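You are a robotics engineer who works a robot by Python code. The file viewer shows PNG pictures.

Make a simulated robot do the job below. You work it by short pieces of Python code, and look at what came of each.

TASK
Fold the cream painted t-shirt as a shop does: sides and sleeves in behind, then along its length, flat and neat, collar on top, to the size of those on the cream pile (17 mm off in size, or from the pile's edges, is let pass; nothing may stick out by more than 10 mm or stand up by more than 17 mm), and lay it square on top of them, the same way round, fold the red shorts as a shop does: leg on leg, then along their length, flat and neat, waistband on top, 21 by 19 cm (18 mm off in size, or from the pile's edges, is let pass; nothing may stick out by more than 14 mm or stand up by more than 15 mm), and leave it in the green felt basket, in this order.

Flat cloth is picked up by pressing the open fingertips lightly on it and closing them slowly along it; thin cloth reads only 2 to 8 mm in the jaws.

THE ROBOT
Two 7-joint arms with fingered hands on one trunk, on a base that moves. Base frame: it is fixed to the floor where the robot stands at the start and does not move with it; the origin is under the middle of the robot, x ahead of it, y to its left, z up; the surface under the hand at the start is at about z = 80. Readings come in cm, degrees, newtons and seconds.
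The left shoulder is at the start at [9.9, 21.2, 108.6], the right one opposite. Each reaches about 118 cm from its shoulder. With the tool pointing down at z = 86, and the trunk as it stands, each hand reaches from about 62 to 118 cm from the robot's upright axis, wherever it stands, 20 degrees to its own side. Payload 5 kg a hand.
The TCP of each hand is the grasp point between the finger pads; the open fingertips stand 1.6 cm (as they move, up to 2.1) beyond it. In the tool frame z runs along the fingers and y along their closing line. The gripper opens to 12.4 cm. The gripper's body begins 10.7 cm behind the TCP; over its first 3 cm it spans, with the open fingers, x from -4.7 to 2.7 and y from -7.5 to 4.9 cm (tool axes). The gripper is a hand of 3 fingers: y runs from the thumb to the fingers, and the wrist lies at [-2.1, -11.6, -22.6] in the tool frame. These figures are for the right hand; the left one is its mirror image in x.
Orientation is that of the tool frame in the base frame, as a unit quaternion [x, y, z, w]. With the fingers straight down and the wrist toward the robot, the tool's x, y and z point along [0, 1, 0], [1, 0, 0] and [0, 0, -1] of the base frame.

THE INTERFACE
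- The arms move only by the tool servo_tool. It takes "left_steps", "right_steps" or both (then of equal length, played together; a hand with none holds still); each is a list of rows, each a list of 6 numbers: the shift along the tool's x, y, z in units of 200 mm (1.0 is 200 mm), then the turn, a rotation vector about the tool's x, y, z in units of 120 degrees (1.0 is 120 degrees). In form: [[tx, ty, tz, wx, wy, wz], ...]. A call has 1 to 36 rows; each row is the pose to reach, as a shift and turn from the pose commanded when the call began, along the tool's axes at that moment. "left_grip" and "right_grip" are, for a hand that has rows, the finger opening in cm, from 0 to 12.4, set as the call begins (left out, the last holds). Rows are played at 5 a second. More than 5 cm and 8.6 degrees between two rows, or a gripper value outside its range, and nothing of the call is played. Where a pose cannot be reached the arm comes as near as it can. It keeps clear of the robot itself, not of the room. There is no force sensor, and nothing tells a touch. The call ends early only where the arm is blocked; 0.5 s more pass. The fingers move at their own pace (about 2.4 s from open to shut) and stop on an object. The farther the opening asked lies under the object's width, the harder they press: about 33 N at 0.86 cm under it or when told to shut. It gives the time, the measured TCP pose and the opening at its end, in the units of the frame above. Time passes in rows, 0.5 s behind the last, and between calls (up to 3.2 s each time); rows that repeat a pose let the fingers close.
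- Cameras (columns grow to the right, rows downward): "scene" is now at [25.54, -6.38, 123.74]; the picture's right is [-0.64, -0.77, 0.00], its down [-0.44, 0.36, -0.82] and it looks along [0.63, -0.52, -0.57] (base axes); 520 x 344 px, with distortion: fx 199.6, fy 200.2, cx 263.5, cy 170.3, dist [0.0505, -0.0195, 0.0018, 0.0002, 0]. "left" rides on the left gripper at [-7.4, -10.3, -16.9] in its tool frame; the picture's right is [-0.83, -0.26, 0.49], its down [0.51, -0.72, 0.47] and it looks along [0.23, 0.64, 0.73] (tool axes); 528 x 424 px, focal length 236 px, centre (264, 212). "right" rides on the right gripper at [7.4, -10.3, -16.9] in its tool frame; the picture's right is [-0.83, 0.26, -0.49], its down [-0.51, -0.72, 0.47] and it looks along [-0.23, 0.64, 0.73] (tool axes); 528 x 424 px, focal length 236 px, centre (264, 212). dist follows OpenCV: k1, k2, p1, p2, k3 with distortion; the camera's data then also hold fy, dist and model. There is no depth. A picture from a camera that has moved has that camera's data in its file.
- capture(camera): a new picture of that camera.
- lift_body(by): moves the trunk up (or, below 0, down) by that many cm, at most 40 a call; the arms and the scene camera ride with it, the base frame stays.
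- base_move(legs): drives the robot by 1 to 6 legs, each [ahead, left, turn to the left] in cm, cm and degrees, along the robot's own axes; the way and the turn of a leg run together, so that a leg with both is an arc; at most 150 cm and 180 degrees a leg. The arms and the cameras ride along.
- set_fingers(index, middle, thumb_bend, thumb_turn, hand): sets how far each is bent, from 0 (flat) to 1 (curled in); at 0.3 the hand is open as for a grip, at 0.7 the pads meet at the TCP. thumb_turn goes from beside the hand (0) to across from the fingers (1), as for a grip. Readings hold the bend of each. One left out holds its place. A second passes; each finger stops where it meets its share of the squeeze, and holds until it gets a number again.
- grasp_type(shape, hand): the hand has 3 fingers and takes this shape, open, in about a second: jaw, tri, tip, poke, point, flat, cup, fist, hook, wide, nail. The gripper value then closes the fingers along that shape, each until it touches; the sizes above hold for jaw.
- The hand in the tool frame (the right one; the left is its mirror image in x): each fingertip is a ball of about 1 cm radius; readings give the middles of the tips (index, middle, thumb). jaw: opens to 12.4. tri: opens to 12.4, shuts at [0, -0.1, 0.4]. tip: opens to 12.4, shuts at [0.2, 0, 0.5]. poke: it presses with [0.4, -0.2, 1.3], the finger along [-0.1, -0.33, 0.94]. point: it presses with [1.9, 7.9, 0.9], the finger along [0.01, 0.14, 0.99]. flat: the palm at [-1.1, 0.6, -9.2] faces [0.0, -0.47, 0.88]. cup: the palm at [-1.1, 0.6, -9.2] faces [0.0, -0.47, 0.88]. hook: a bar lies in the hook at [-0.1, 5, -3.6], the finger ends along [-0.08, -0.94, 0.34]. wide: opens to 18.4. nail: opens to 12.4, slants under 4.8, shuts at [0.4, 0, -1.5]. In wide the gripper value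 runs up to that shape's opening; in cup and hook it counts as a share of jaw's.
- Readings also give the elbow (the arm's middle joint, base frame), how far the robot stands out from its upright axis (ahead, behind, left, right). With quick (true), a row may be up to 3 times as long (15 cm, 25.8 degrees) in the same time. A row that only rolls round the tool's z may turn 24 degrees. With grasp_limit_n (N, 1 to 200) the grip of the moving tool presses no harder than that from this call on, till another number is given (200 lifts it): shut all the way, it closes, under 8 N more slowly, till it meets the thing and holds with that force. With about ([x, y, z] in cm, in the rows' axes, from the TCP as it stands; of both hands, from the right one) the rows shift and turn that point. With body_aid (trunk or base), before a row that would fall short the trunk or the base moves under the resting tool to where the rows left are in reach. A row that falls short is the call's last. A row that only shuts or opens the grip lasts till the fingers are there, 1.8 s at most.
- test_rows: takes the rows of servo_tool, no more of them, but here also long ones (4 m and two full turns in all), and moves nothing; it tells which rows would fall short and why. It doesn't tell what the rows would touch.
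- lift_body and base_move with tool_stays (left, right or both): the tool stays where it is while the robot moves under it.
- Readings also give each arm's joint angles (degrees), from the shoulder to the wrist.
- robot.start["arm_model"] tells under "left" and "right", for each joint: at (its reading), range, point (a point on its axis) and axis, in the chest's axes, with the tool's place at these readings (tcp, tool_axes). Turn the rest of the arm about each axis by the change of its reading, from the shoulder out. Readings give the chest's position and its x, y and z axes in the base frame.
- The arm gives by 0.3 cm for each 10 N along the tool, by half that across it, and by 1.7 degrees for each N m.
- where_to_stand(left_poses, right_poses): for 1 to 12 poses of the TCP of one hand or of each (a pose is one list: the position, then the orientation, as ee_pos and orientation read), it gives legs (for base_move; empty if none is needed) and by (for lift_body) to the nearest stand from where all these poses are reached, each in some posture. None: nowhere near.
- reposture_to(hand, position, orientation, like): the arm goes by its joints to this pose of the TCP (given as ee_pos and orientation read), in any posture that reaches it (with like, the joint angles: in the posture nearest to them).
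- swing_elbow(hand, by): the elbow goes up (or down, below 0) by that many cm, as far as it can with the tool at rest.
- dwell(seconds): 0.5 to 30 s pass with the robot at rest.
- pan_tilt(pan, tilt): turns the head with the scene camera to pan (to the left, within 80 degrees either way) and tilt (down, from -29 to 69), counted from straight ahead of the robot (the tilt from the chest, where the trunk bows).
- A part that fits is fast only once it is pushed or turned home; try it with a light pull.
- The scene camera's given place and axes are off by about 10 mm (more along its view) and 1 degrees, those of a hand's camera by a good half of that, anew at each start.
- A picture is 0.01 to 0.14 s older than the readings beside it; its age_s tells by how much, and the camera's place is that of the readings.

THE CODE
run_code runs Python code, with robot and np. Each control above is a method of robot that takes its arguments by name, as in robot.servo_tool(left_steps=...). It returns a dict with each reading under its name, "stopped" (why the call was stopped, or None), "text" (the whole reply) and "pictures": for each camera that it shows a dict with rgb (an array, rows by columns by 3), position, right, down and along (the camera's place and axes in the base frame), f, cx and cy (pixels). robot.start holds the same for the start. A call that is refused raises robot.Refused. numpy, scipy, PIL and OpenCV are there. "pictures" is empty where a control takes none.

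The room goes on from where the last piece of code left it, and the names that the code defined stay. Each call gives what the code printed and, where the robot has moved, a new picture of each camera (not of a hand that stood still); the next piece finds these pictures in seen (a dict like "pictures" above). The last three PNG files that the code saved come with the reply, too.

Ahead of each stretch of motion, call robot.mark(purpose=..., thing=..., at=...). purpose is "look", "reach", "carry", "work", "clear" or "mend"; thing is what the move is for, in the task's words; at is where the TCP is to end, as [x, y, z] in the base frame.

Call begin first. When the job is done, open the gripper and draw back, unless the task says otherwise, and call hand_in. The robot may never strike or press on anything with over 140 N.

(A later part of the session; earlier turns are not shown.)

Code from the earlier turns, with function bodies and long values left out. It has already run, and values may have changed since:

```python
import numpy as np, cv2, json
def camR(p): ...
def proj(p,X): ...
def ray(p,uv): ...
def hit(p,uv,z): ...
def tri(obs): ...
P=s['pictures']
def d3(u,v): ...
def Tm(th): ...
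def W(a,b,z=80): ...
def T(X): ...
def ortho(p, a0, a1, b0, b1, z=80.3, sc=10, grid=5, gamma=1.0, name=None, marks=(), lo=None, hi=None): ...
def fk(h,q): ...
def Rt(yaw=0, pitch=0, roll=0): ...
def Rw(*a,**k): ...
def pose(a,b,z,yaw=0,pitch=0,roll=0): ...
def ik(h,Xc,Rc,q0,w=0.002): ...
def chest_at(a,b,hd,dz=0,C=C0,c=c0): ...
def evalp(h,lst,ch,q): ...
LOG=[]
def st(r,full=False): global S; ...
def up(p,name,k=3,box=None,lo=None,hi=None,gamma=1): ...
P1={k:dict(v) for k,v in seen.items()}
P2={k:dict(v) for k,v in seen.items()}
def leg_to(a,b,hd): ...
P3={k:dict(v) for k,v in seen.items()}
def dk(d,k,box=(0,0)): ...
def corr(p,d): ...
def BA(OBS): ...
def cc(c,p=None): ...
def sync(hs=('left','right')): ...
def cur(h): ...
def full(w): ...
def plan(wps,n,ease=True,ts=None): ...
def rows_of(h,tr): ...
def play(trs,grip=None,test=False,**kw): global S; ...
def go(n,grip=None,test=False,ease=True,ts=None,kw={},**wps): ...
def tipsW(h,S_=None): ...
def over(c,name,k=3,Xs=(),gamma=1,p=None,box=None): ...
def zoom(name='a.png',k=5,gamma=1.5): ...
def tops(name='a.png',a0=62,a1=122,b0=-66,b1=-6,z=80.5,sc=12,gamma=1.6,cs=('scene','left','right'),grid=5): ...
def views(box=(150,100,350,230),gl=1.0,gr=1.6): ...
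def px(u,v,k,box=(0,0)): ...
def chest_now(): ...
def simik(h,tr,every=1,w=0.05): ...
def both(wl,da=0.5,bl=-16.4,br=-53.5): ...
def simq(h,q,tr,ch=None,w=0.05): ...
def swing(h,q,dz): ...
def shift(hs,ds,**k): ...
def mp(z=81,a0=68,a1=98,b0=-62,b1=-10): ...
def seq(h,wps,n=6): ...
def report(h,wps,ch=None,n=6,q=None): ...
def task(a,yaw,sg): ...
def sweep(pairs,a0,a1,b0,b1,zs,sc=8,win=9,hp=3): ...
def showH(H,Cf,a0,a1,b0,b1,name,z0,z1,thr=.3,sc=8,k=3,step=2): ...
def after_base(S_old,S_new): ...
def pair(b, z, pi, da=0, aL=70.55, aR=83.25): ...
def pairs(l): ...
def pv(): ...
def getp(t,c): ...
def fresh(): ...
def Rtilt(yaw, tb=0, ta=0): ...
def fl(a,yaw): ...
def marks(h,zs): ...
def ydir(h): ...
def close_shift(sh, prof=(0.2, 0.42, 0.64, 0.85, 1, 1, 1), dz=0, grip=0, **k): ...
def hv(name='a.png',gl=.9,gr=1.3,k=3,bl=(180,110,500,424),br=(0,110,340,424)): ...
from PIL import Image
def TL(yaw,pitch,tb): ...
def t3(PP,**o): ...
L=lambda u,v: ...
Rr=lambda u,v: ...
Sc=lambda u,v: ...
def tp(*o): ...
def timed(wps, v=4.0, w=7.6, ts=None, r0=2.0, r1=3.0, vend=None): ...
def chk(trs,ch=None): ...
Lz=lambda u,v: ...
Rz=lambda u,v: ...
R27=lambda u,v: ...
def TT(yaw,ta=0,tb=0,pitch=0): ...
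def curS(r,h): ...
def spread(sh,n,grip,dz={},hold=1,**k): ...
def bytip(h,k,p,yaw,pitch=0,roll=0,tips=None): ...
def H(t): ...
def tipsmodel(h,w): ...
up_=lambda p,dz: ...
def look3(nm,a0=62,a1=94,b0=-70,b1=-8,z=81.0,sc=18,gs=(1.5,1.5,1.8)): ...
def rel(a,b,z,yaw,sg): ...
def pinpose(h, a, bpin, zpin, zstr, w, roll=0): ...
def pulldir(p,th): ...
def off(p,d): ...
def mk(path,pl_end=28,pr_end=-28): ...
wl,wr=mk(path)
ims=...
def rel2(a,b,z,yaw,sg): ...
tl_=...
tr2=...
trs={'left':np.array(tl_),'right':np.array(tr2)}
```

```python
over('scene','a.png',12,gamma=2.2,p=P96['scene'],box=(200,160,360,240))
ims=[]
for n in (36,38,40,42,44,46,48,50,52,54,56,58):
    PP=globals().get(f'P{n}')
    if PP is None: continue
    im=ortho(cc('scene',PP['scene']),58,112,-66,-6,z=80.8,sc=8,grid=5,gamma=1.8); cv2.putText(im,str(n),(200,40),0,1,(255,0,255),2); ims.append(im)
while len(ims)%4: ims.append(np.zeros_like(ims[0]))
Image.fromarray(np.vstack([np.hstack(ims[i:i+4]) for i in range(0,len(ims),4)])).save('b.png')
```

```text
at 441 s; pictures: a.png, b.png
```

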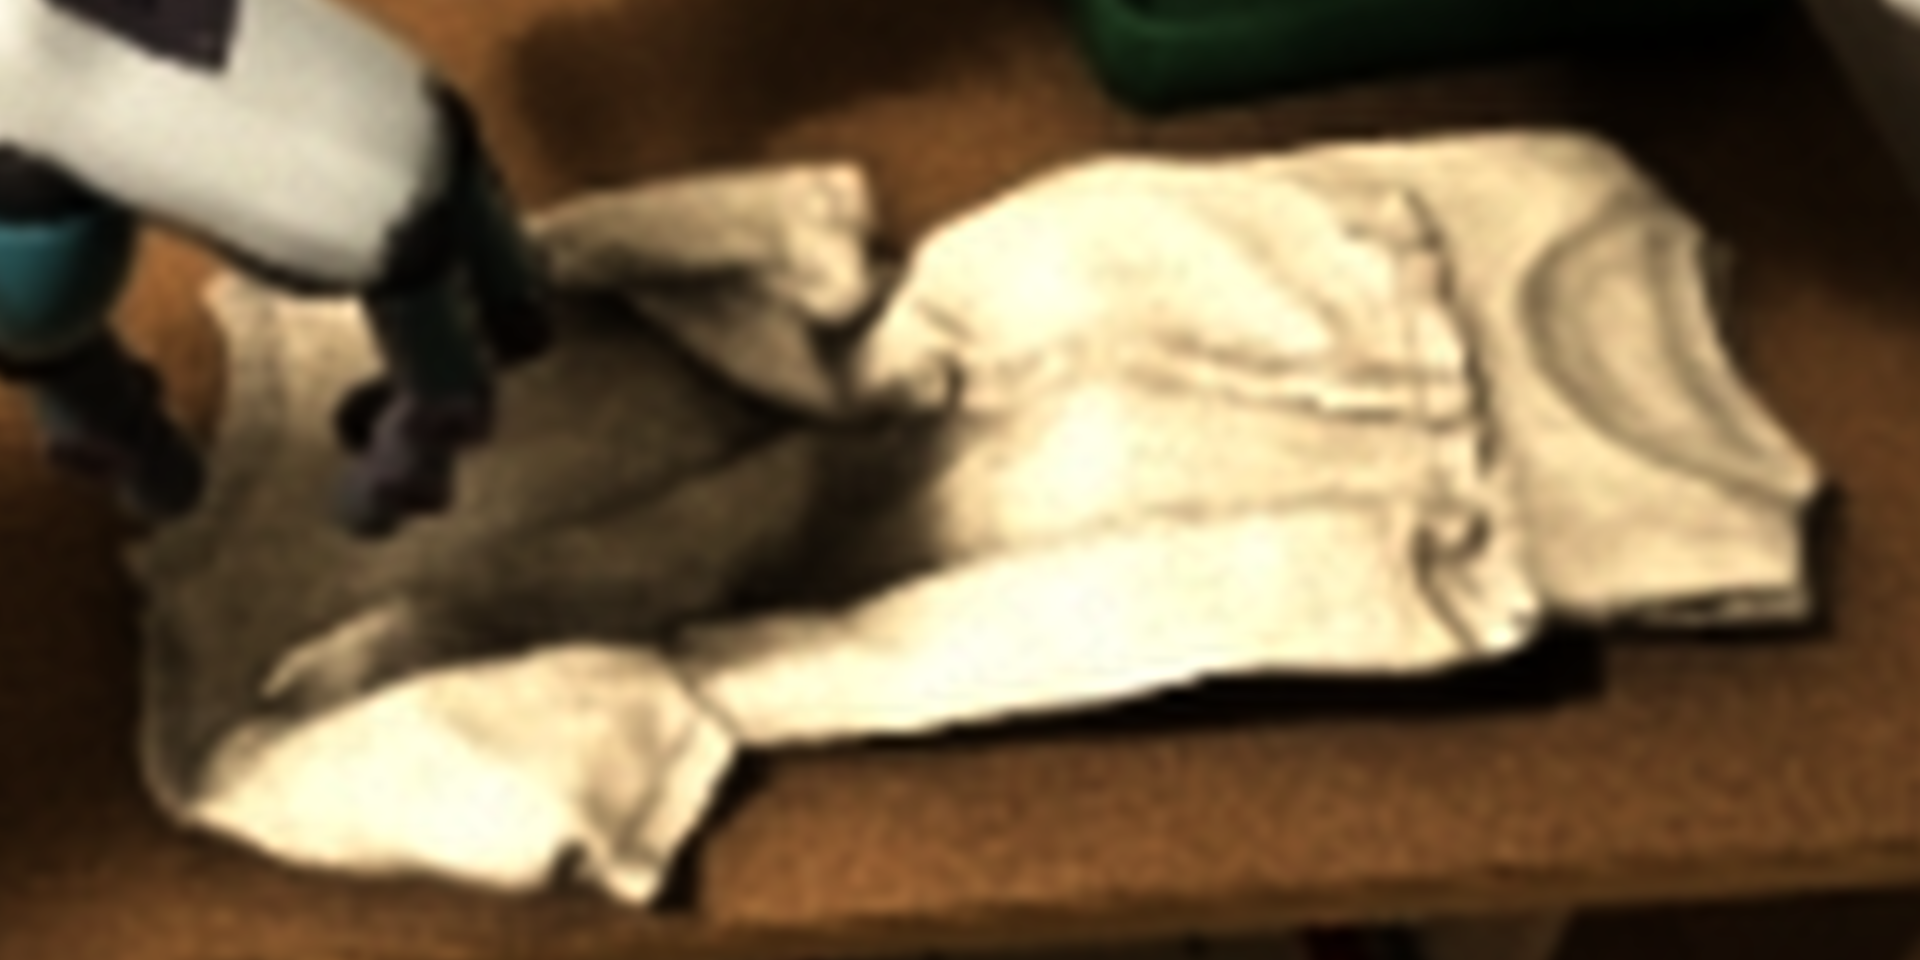

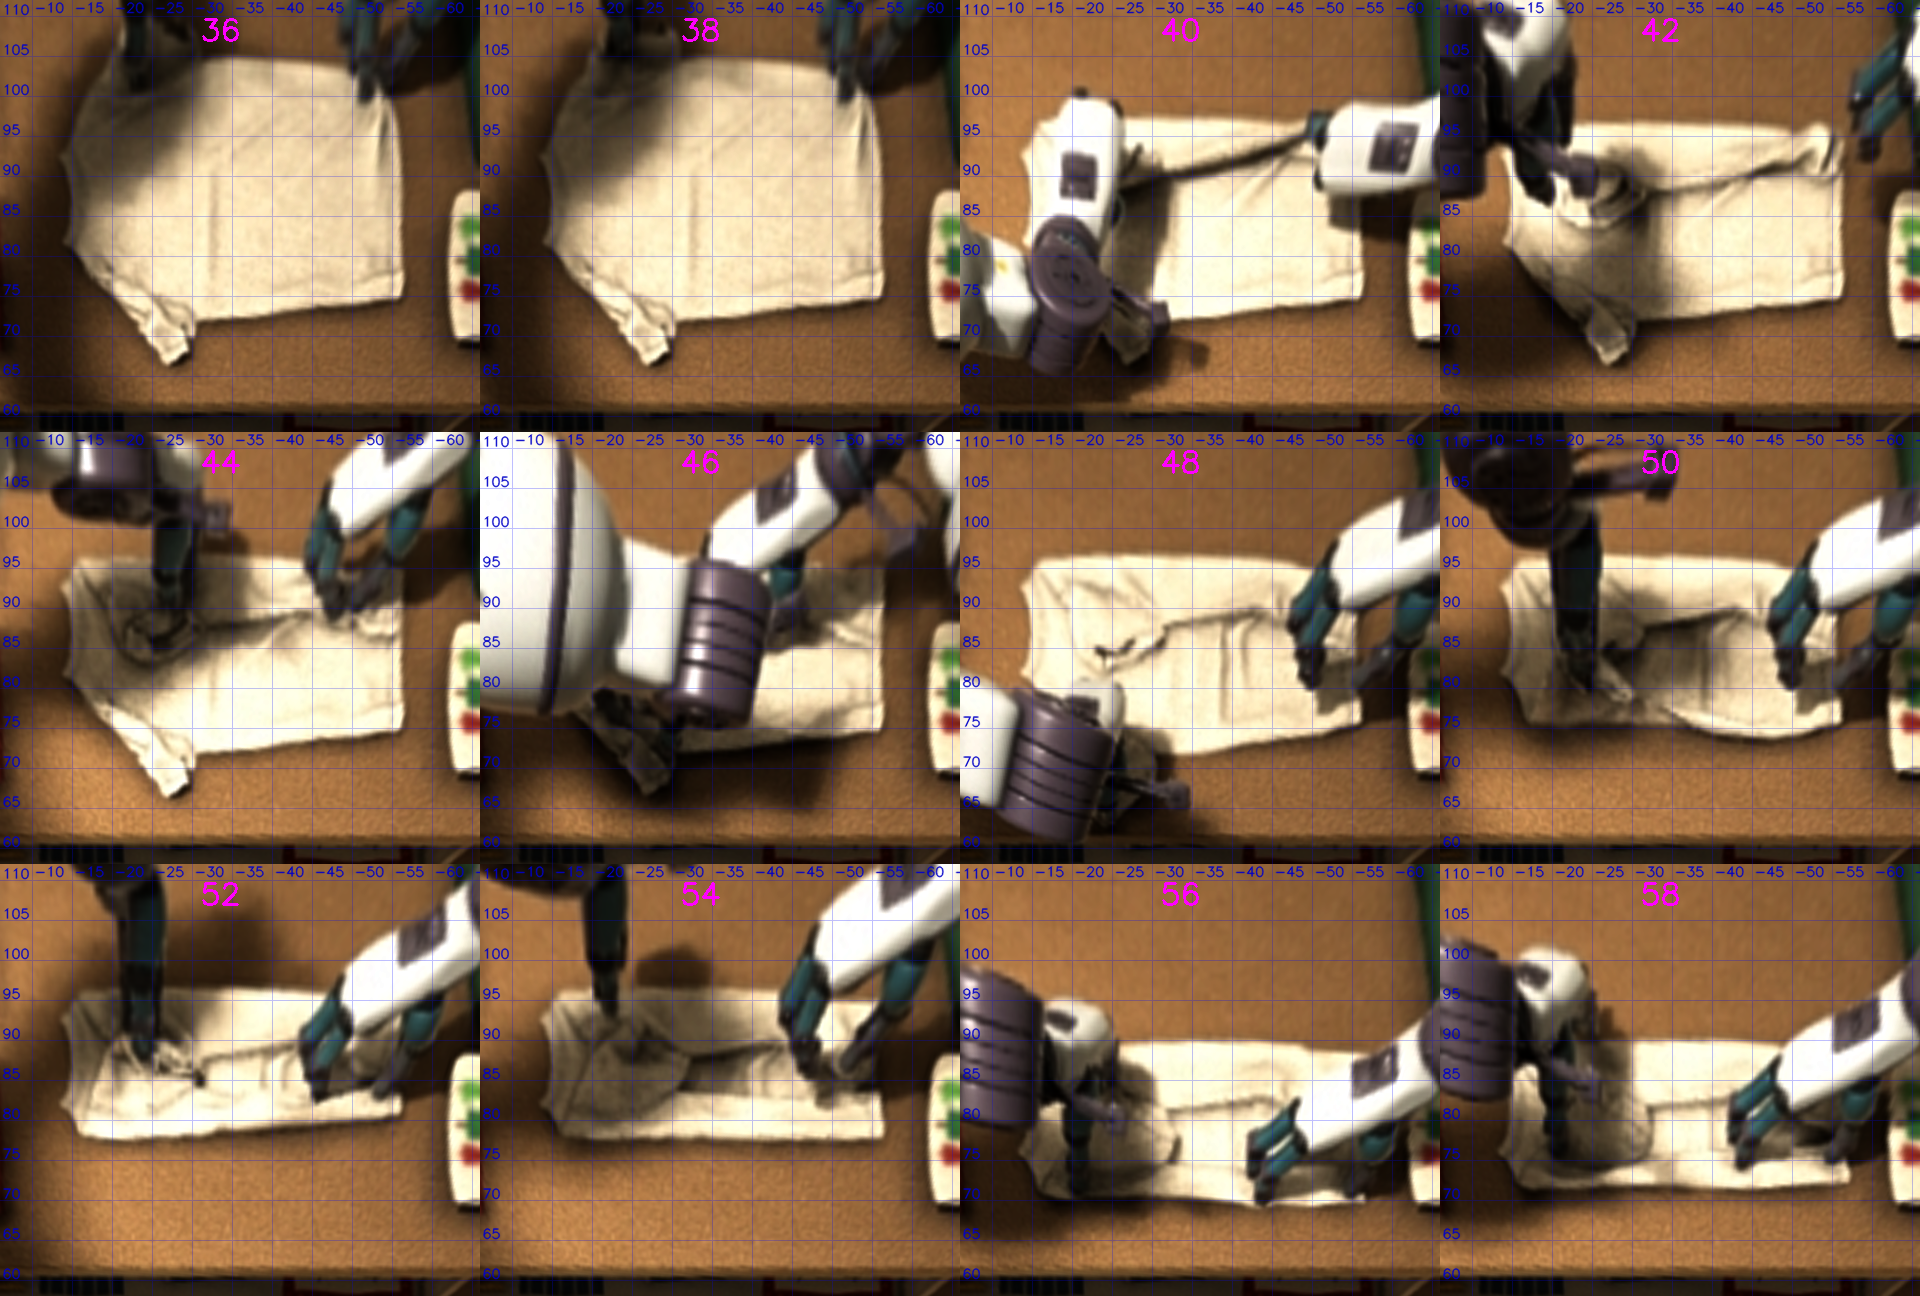

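```python
wr=[(86.5,-44,95.5,65,-12,0),(87,-49,95,30,-10,0),(87.3,-52.5,91.5,0,0,0)]
wl=[(67,-35,95.5,-65,-12,0),(66,-31,95,-32,-10,0),(65,-28,94,0,0,0)]
trs=timed({'left':wl,'right':wr},v=3,w=7); chk(trs)
# test the later carry of the far sleeve
for hnd,wp in (('right',[(87.3,-52.5,81.7,0,0,0),(84,-50,90,-10,10,0),(76,-46,83.5,-25,27,0)]),('left',[(64,-43,81.7,0,0,0),(70,-43,90,8,-10,0),(80,-43,84,20,-25,0)])):
    t2=timed({hnd:(wr if hnd=='right' else wl)+wp},v=3,w=7); chk(t2)
```

```text
left 17 rows; maxstep 8.0 |q6|min 66.0 err 0.1 marg 4.0 end [ 75.  62. -68. 140.  34. -84.  74.] elb [ 38.  15. 114.]
right 17 rows; maxstep 8.0 |q6|min 70.0 err 0.1 marg 33.0 end [ 81.  35. -67. 105.  33. -82.  63.] elb [ 53. -92. 108.]
right 27 rows; maxstep 9.0 |q6|min 70.0 err 0.1 marg 5.0 end [  69.   23.  -83.  112.  -15. -110.   95.] elb [ 50. -83.  97.]
left 30 rows; maxstep 8.0 |q6|min 66.0 err 0.1 marg 4.0 end [ 76.  28. -64.  97.  47. -97.  77.] elb [ 53.  -5. 104.]
at 441 s; pictures: none, as the robot has not moved
```

```python
wl=[(68,-35,95.5,-65,-12,0),(69,-31,95,-32,-10,0),(69.5,-28,94,-5,-6,0)]
robot.mark(purpose='mend',thing='cream t-shirt',at=[float(x) for x in W(87.3,-52.5,81.7)])
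trs=timed({'left':wl,'right':wr},v=3,w=7); chk(trs); play(trs,grip={'right':4.0,'left':3.6})
look3('P97',60,95,-76,-26,z=81.5,sc=17,gs=(2,2,2))
over('right','c.png',4,gamma=1.8,p=P97['right'],box=(0,130,400,424));over('left','b.png',4,gamma=1.8,p=P97['left'],box=(128,50,528,424));
```

```text
left 17 rows; maxstep 7.0 |q6|min 66.0 err 0.1 marg 13.0 end [ 79.  59. -68. 131.  45. -81.  63.] elb [ 40.  14. 115.]
right 17 rows; maxstep 8.0 |q6|min 70.0 err 0.1 marg 33.0 end [ 81.  35. -67. 105.  33. -82.  63.] elb [ 53. -92. 108.]
t 445.1 stopped None wall 5s ["left joints allow a turn about the tool's z of", "right joints allow a turn about the tool's z of"]
  left [ 69.79 -27.98  93.93] err [ 0.29  0.02 -0.07] rot [-0.4 -0.  -0.1] w 3.57 tipz [93.11 93.16 93.79] tips [[-0.77, 2.85, 0.54], [1.5, 2.83, 0.5], [0.02, -2.93, 0.43]] elb [ 41.  14. 115.] q [ 80.  60. -69. 131.  45. -80.  64.]
  right [ 87.19 -52.33  91.44] err [-0.11  0.17 -0.06] rot [ 0.1 -0.1 -0.2] w 3.91 tipz [90.86 90.93 91.04] tips [[0.89, 3.05, 0.58], [-1.57, 3.01, 0.51], [-0.01, -3.11, 0.4]] elb [ 53. -92. 109.] q [ 83.  35. -69. 105.  34. -81.  64.]
at 445 s; pictures: scene, right, left, a.png, c.png, b.png
```

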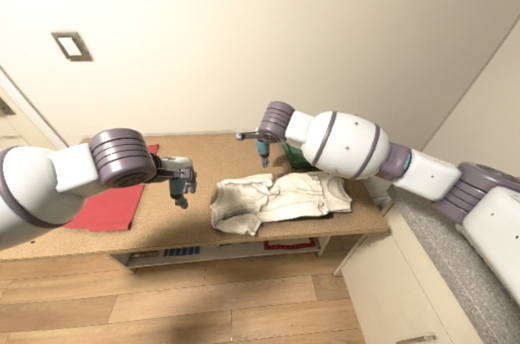

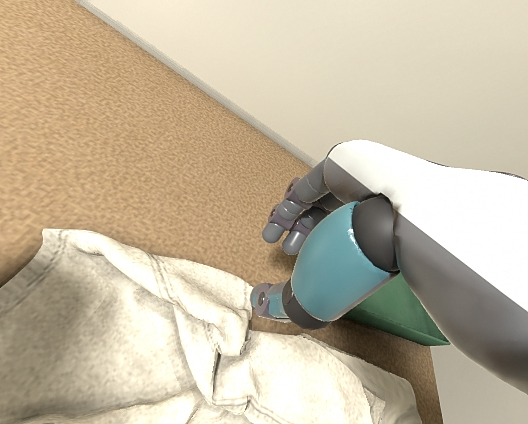

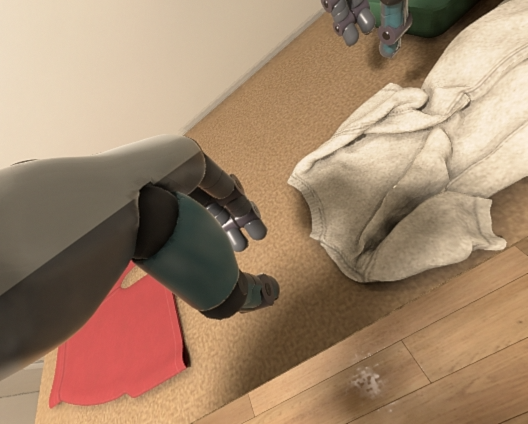

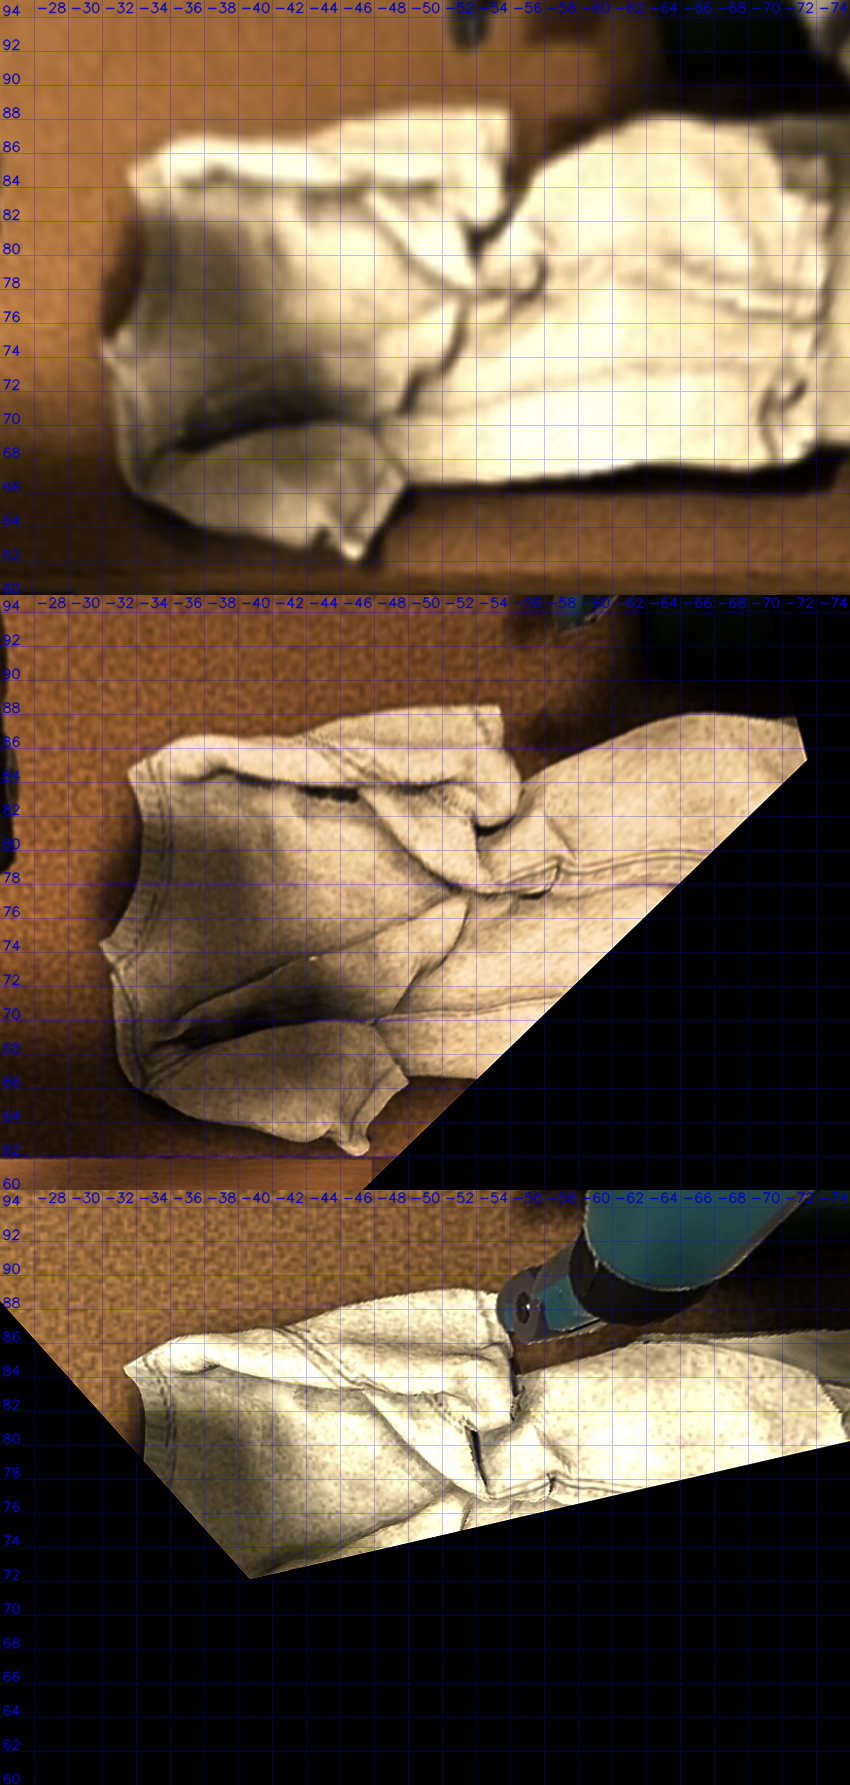

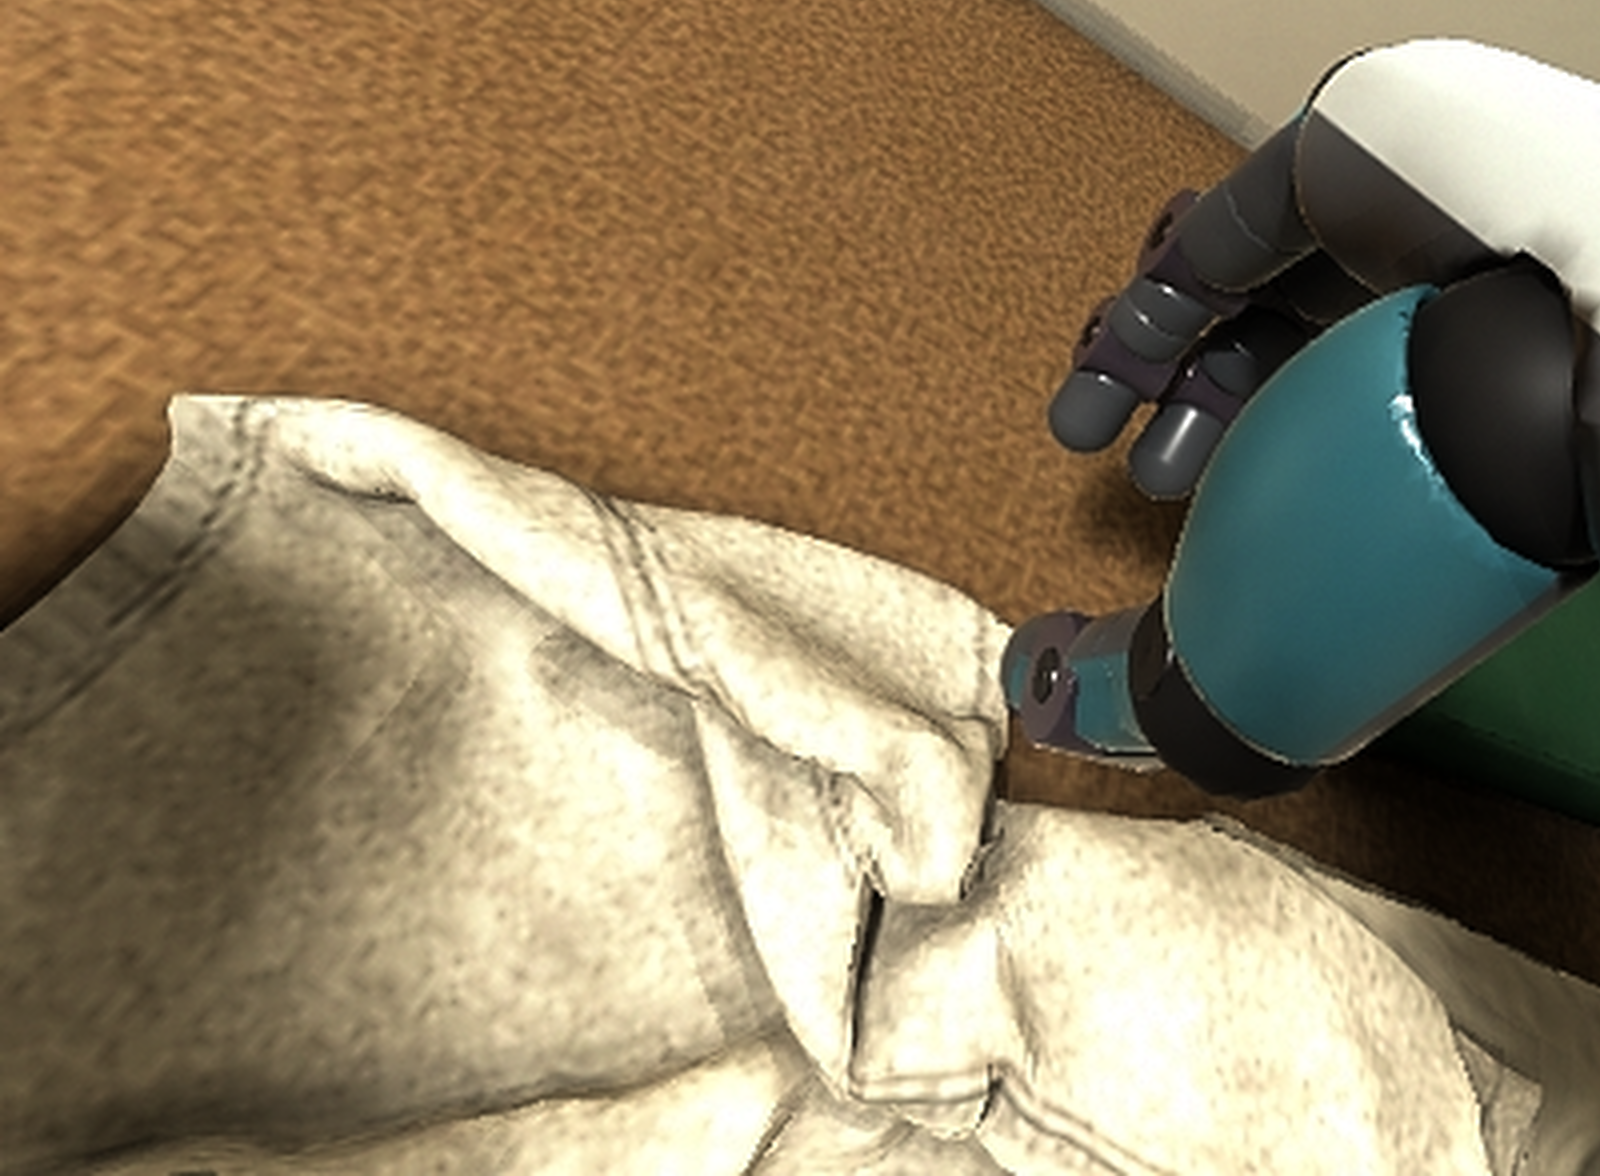

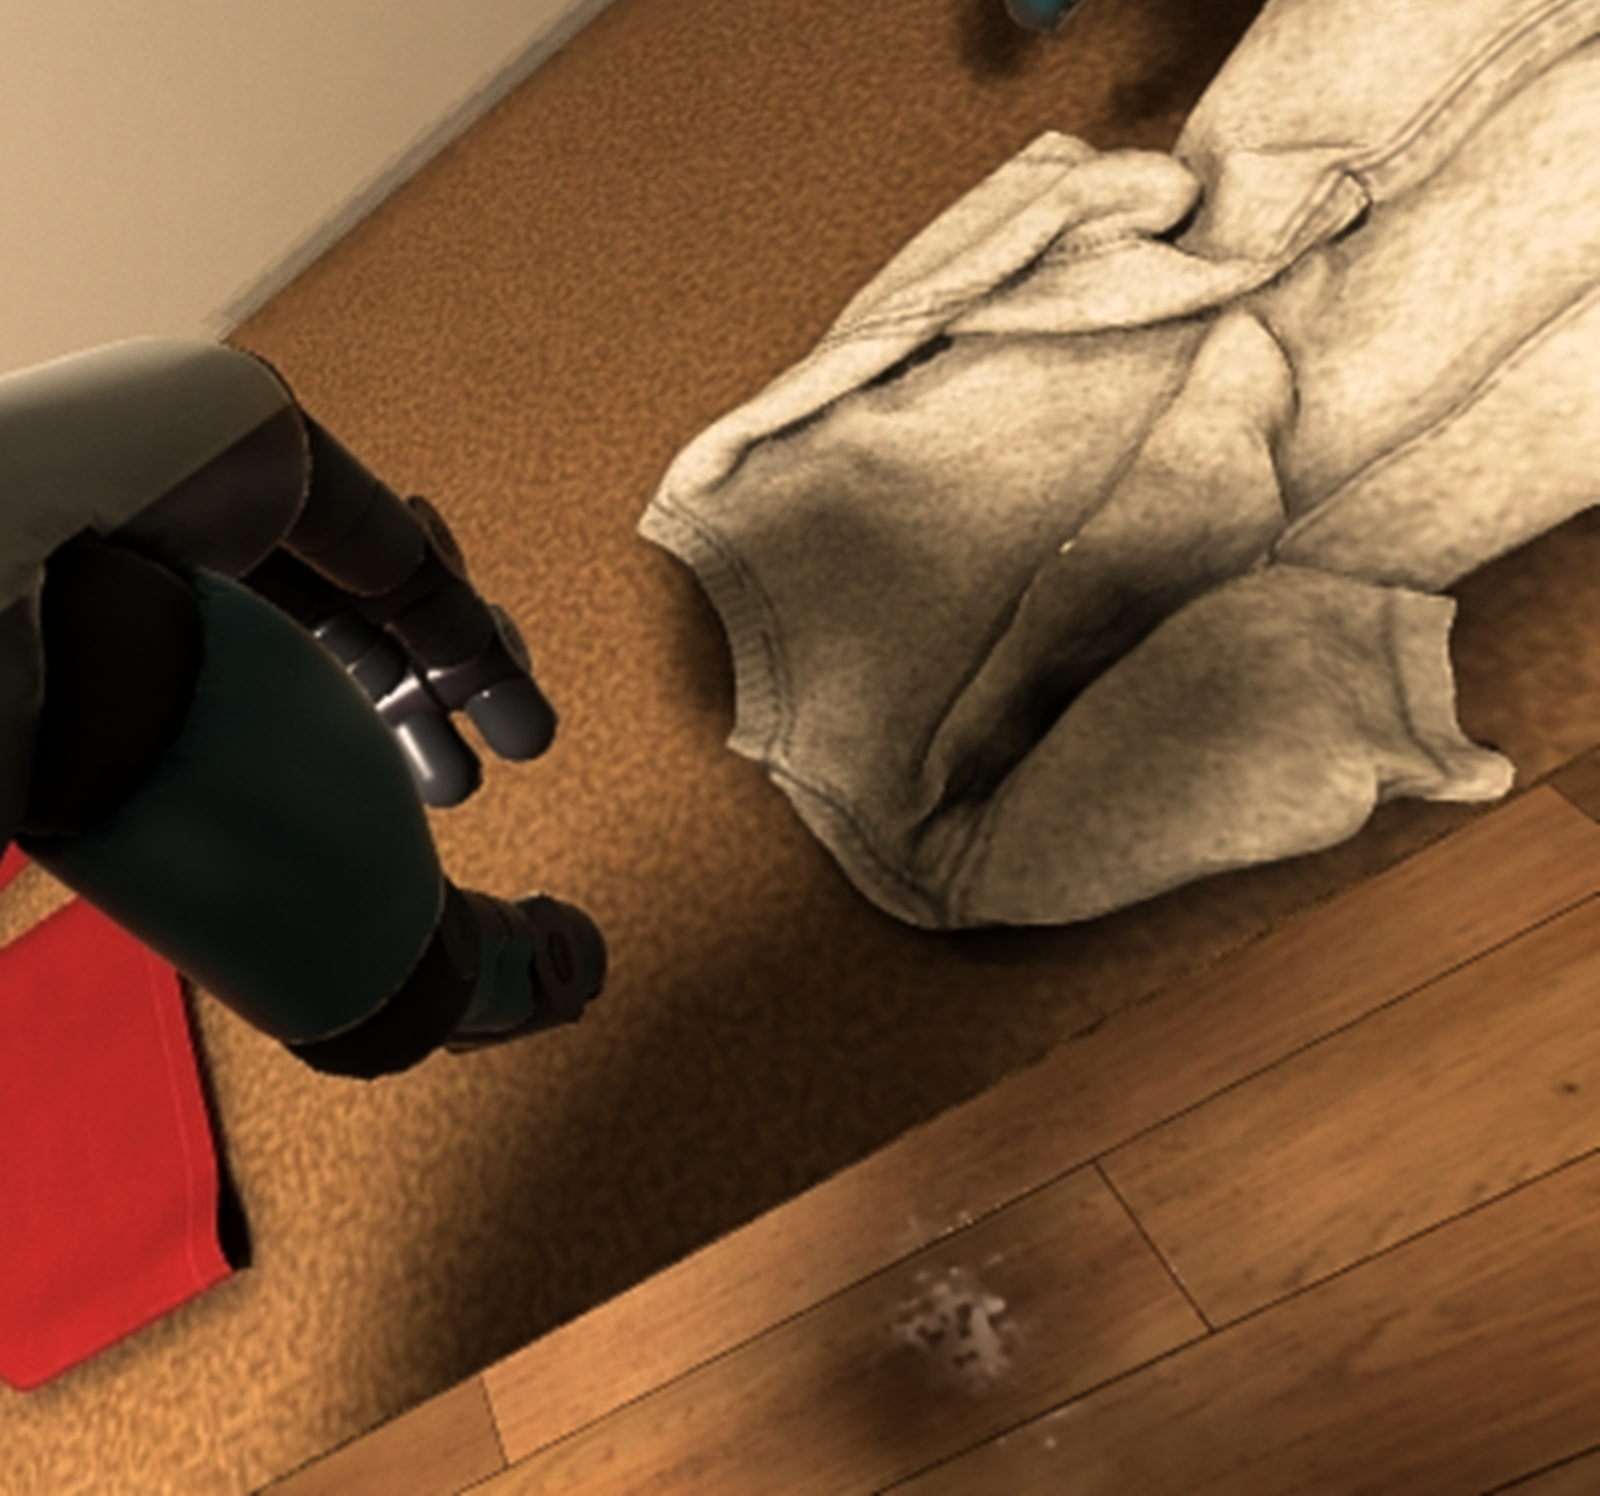

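```python
ims=[]
for n in (27,28,29,30,31,32,33,34,35,37,39,41):
    PP=globals().get(f'P{n}')
    if PP is None or 'scene' not in PP: continue
    im=cv2.resize(PP['scene']['rgb'][60:300,100:420],None,fx=1.5,fy=1.5,interpolation=cv2.INTER_CUBIC); cv2.putText(im,str(n),(20,40),0,1,(255,0,255),2); ims.append(im)
while len(ims)%4: ims.append(np.zeros_like(ims[0]))
Image.fromarray(np.vstack([np.hstack(ims[i:i+4]) for i in range(0,len(ims),4)])).save('b.png')
for i,L_ in enumerate(LOG):
    if 135<L_['t']<300:
        try: print(i,round(L_['t']),np.round(curS(L_,'left')).astype(int).tolist(),round(L_['left_gripper_width'],1),np.round(curS(L_,'right')).astype(int).tolist(),round(L_['right_gripper_width'],1))
        except Exception as e: print(i,e); break
```

```text
45 143 [69, -79, 88, -25, 14, 0] 0.0 [85, -77, 90, 30, -3, 0] 4.4
46 144 [69, -79, 88, -25, 14, 0] 0.0 [85, -78, 86, 30, -2, 0] 4.4
47 146 [69, -79, 88, -25, 14, 0] 0.0 [83, -79, 86, 30, -2, 0] 0.0
48 148 [69, -75, 95, -25, 12, 0] 0.0 [85, -74, 95, 25, -6, 0] 0.0
49 153 [70, -44, 89, -12, 24, -42] 0.0 [87, -44, 88, 15, -21, -40] 0.0
50 155 [70, -26, 89, -12, 24, -42] 0.0 [87, -26, 89, 15, -21, -40] 0.0
51 158 [71, -24, 91, -1, 27, -68] 0.0 [87, -24, 91, 13, -28, -63] 0.0
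52 160 [69, -13, 97, -11, 21, -42] 3.5 [88, -15, 99, 20, -18, -39] 3.6
53 164 [79, -31, 87, 0, 1, 18] 8.6 [84, -56, 92, 0, 0, 0] 3.6
54 167 [79, -17, 85, 0, 1, 8] 8.6 [84, -56, 92, 0, 0, 0] 3.6
55 170 [80, -8, 95, -10, 1, 0] 4.6 [84, -56, 92, 0, 0, 0] 3.6
56 172 [68, -32, 86, 0, 11, 0] 5.0 [85, -29, 89, 18, 0, 0] 4.1
57 174 [68, -32, 82, 0, 11, 0] 5.0 [85, -28, 85, 18, 0, 0] 4.1
58 176 [65, -32, 82, 0, 11, 0] 0.0 [85, -28, 85, 18, 0, 0] 0.0
59 181 [58, -21, 87, -48, -6, 0] 0.0 [101, -22, 87, 58, 0, 0] 0.0
60 186 [68, -30, 85, -5, 1, 0] 3.6 [101, -22, 87, 58, 0, 0] 0.0
61 187 [68, -30, 82, -5, 1, 0] 3.6 [101, -22, 87, 58, 0, 0] 0.0
62 188 [67, -30, 82, -5, 1, 0] 0.0 [101, -22, 87, 58, 0, 0] 0.0
63 192 [62, -20, 86, -42, -4, 0] 0.0 [104, -23, 86, 58, 0, 0] 0.0
64 194 [69, -25, 88, -15, 1, 0] 5.4 [104, -23, 86, 58, 0, 0] 0.0
65 198 [71, -26, 82, -98, 1, 0] 5.5 [104, -23, 86, 58, 0, 0] 0.0
66 200 [71, -25, 82, -98, 1, 0] 0.3 [104, -23, 86, 58, 0, 0] 0.0
67 204 [64, -20, 88, -116, -3, 0] 0.0 [104, -23, 87, 58, 0, 0] 0.0
68 206 [68, -21, 83, -116, -3, 0] 0.0 [107, -27, 84, 58, 0, 0] 0.0
69 209 [68, -25, 92, -105, -8, 0] 4.1 [105, -31, 93, 55, 0, 0] 4.0
70 211 [75, -42, 87, -88, 1, 0] 2.0 [96, -46, 87, 83, 0, 0] 4.0
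71 213 [76, -41, 82, -88, 1, 0] 2.0 [97, -45, 82, 83, 0, 0] 4.0
72 215 [76, -41, 82, -88, 1, 0] 2.2 [96, -47, 82, 83, 0, 0] 0.0
73 219 [79, -53, 82, -90, 1, 0] 1.8 [100, -52, 82, 90, 0, 0] 0.0
74 222 [104, -24, 90, -40, 1, 0] 3.8 [100, -52, 82, 90, 0, 0] 0.0
75 224 [108, -28, 82, -40, 6, 0] 3.9 [100, -52, 82, 90, 0, 0] 0.0
76 226 [112, -24, 82, -40, 7, 0] 4.0 [100, -52, 82, 90, 0, 0] 0.0
77 232 [108, -23, 88, -30, 1, 0] 4.8 [100, -52, 82, 90, 0, 0] 0.0
78 234 [105, -24, 82, -10, 1, 0] 4.9 [100, -52, 82, 90, 0, 0] 0.0
79 236 [107, -24, 82, -10, 1, 0] 9.8 [100, -52, 82, 90, 0, 0] 0.0
80 237 [107, -24, 85, -11, 1, 0] 9.6 [100, -52, 82, 90, 0, 0] 0.0
81 238 [108, -25, 84, -14, 1, 0] 4.0 [100, -52, 82, 90, 0, 0] 0.0
82 240 [108, -25, 82, -14, 1, 0] 4.0 [100, -52, 82, 90, 0, 0] 0.0
83 242 [106, -24, 82, -14, 1, 0] 0.2 [100, -52, 82, 90, 0, 0] 0.0
84 245 [101, -24, 89, -8, 12, 2] 0.0 [98, -52, 86, 90, 0, -18] 0.0
85 251 [87, -24, 84, -7, 39, 4] 0.0 [90, -52, 84, 90, 0, -50] 0.0
86 256 [85, -24, 83, -7, 42, 4] 0.0 [90, -52, 83, 90, 0, -50] 0.0
87 260 [80, -22, 93, -13, 12, 3] 3.0 [83, -57, 92, 90, 0, -18] 3.1
88 264 [90, -28, 82, -16, -2, 0] 0.3 [90, -49, 82, 90, -2, 0] 0.5
89 266 [86, -27, 82, -16, -2, 0] 9.4 [90, -52, 82, 90, -2, 0] 7.7
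90 270 [74, -26, 82, 43, 1, 0] 5.1 [84, -38, 82, 90, 1, 0] 2.2
91 274 [65, -19, 88, 26, 1, 0] 5.1 [84, -38, 82, 90, 1, 0] 1.5
92 277 [67, -25, 82, 0, 1, 0] 4.5 [75, -50, 89, 80, 0, 0] 3.0
93 278 [69, -24, 82, 0, 1, 0] 0.9 [75, -50, 89, 80, 0, 0] 3.0
94 282 [79, -24, 88, 0, -15, 0] 0.0 [75, -50, 89, 80, 0, 0] 3.0
95 285 [87, -25, 84, 0, -30, 0] 0.0 [72, -44, 85, 80, 0, 0] 2.0
96 289 [87, -25, 84, 0, -30, 0] 0.0 [82, -49, 83, 90, 1, 0] 4.9
97 293 [87, -25, 84, 0, -30, 0] 0.0 [81, -58, 84, 90, -25, 0] 5.0
98 297 [88, -23, 90, 0, 0, 0] 2.7 [80, -47, 89, 90, 0, 0] 1.9
99 299 [83, -22, 82, -14, 10, 0] 4.0 [80, -47, 82, 90, 1, -1] 9.7
at 445 s; pictures: b.png
```

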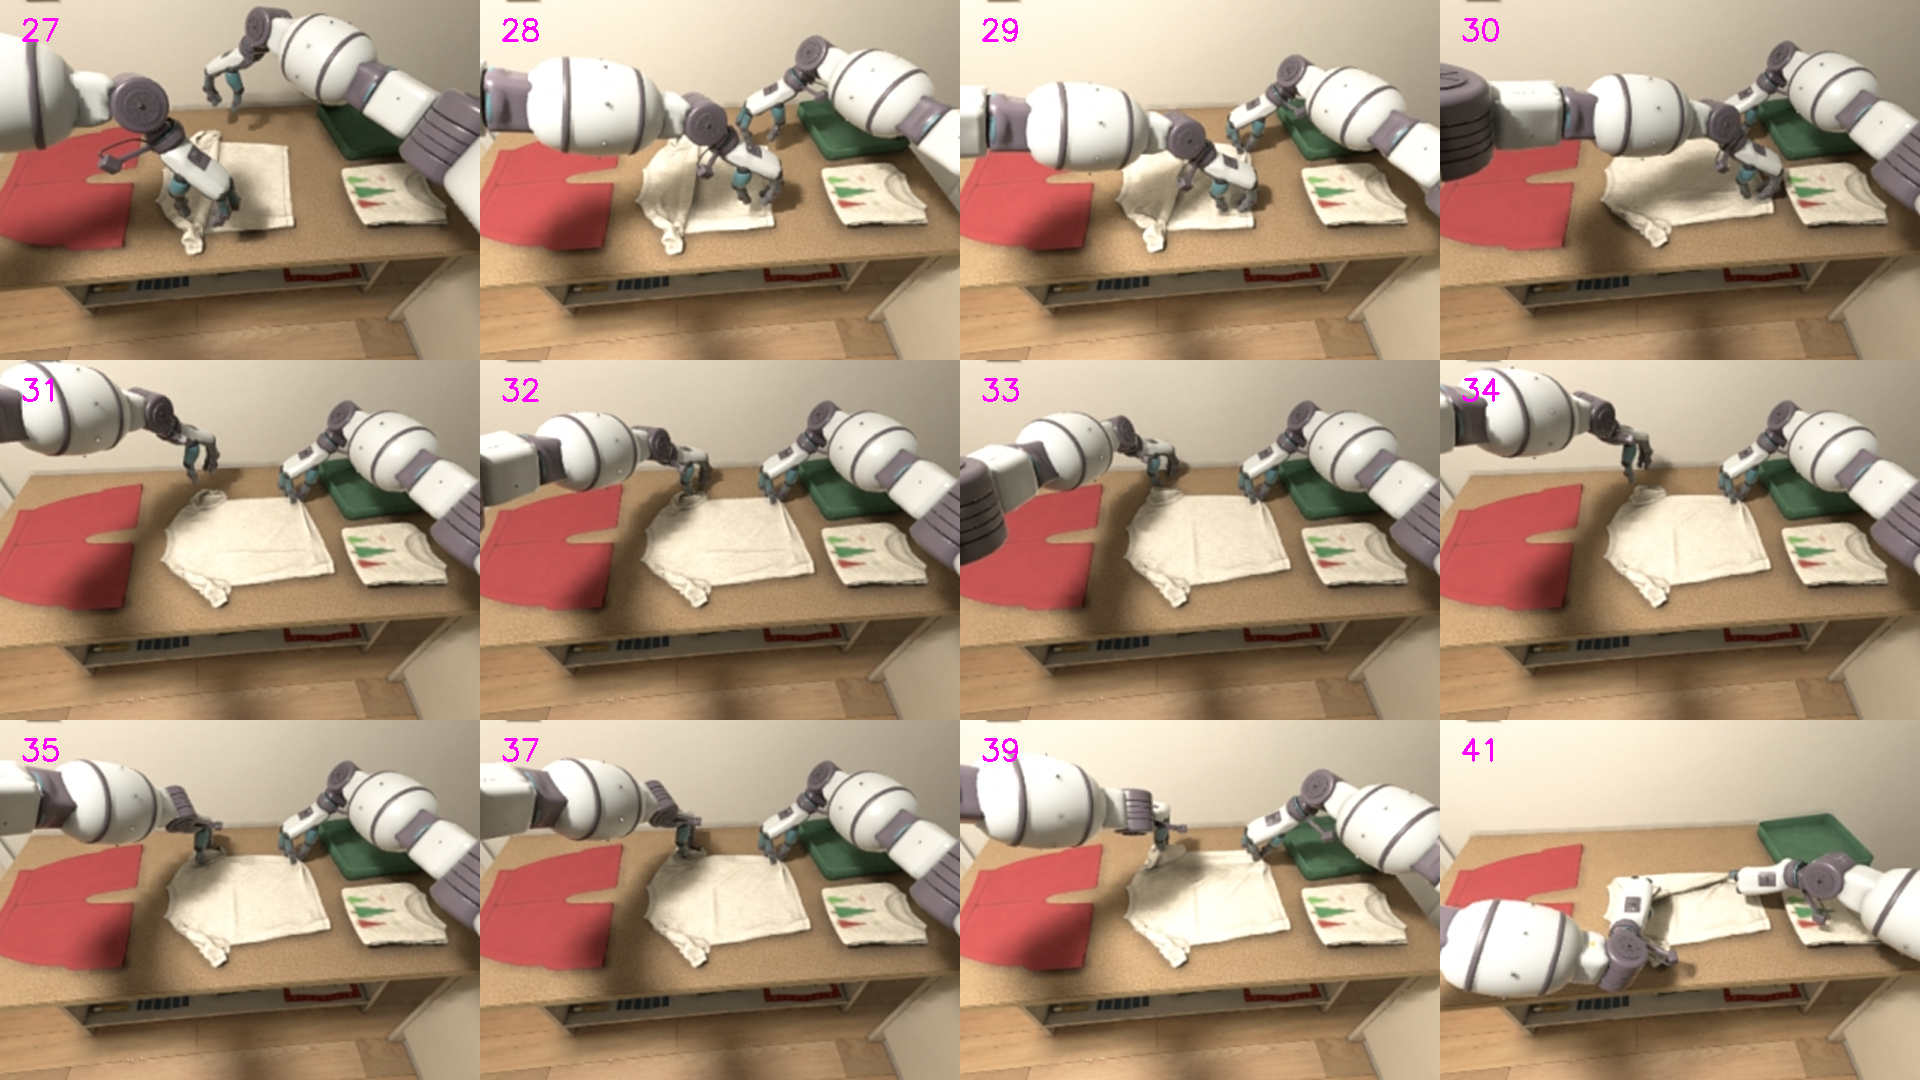

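```python
ims=[ortho(cc(c,PP[c]),60,116,-66,-6,z=80.6,sc=15,grid=5,gamma=1.5) for PP,c in ((P,'scene'),(P1,'scene'),(P2,'scene'),(P3,'right'))]
Image.fromarray(np.vstack([np.hstack(ims[:2]),np.hstack(ims[2:])])).save('b.png')
```

```text
at 445 s; pictures: b.png
```

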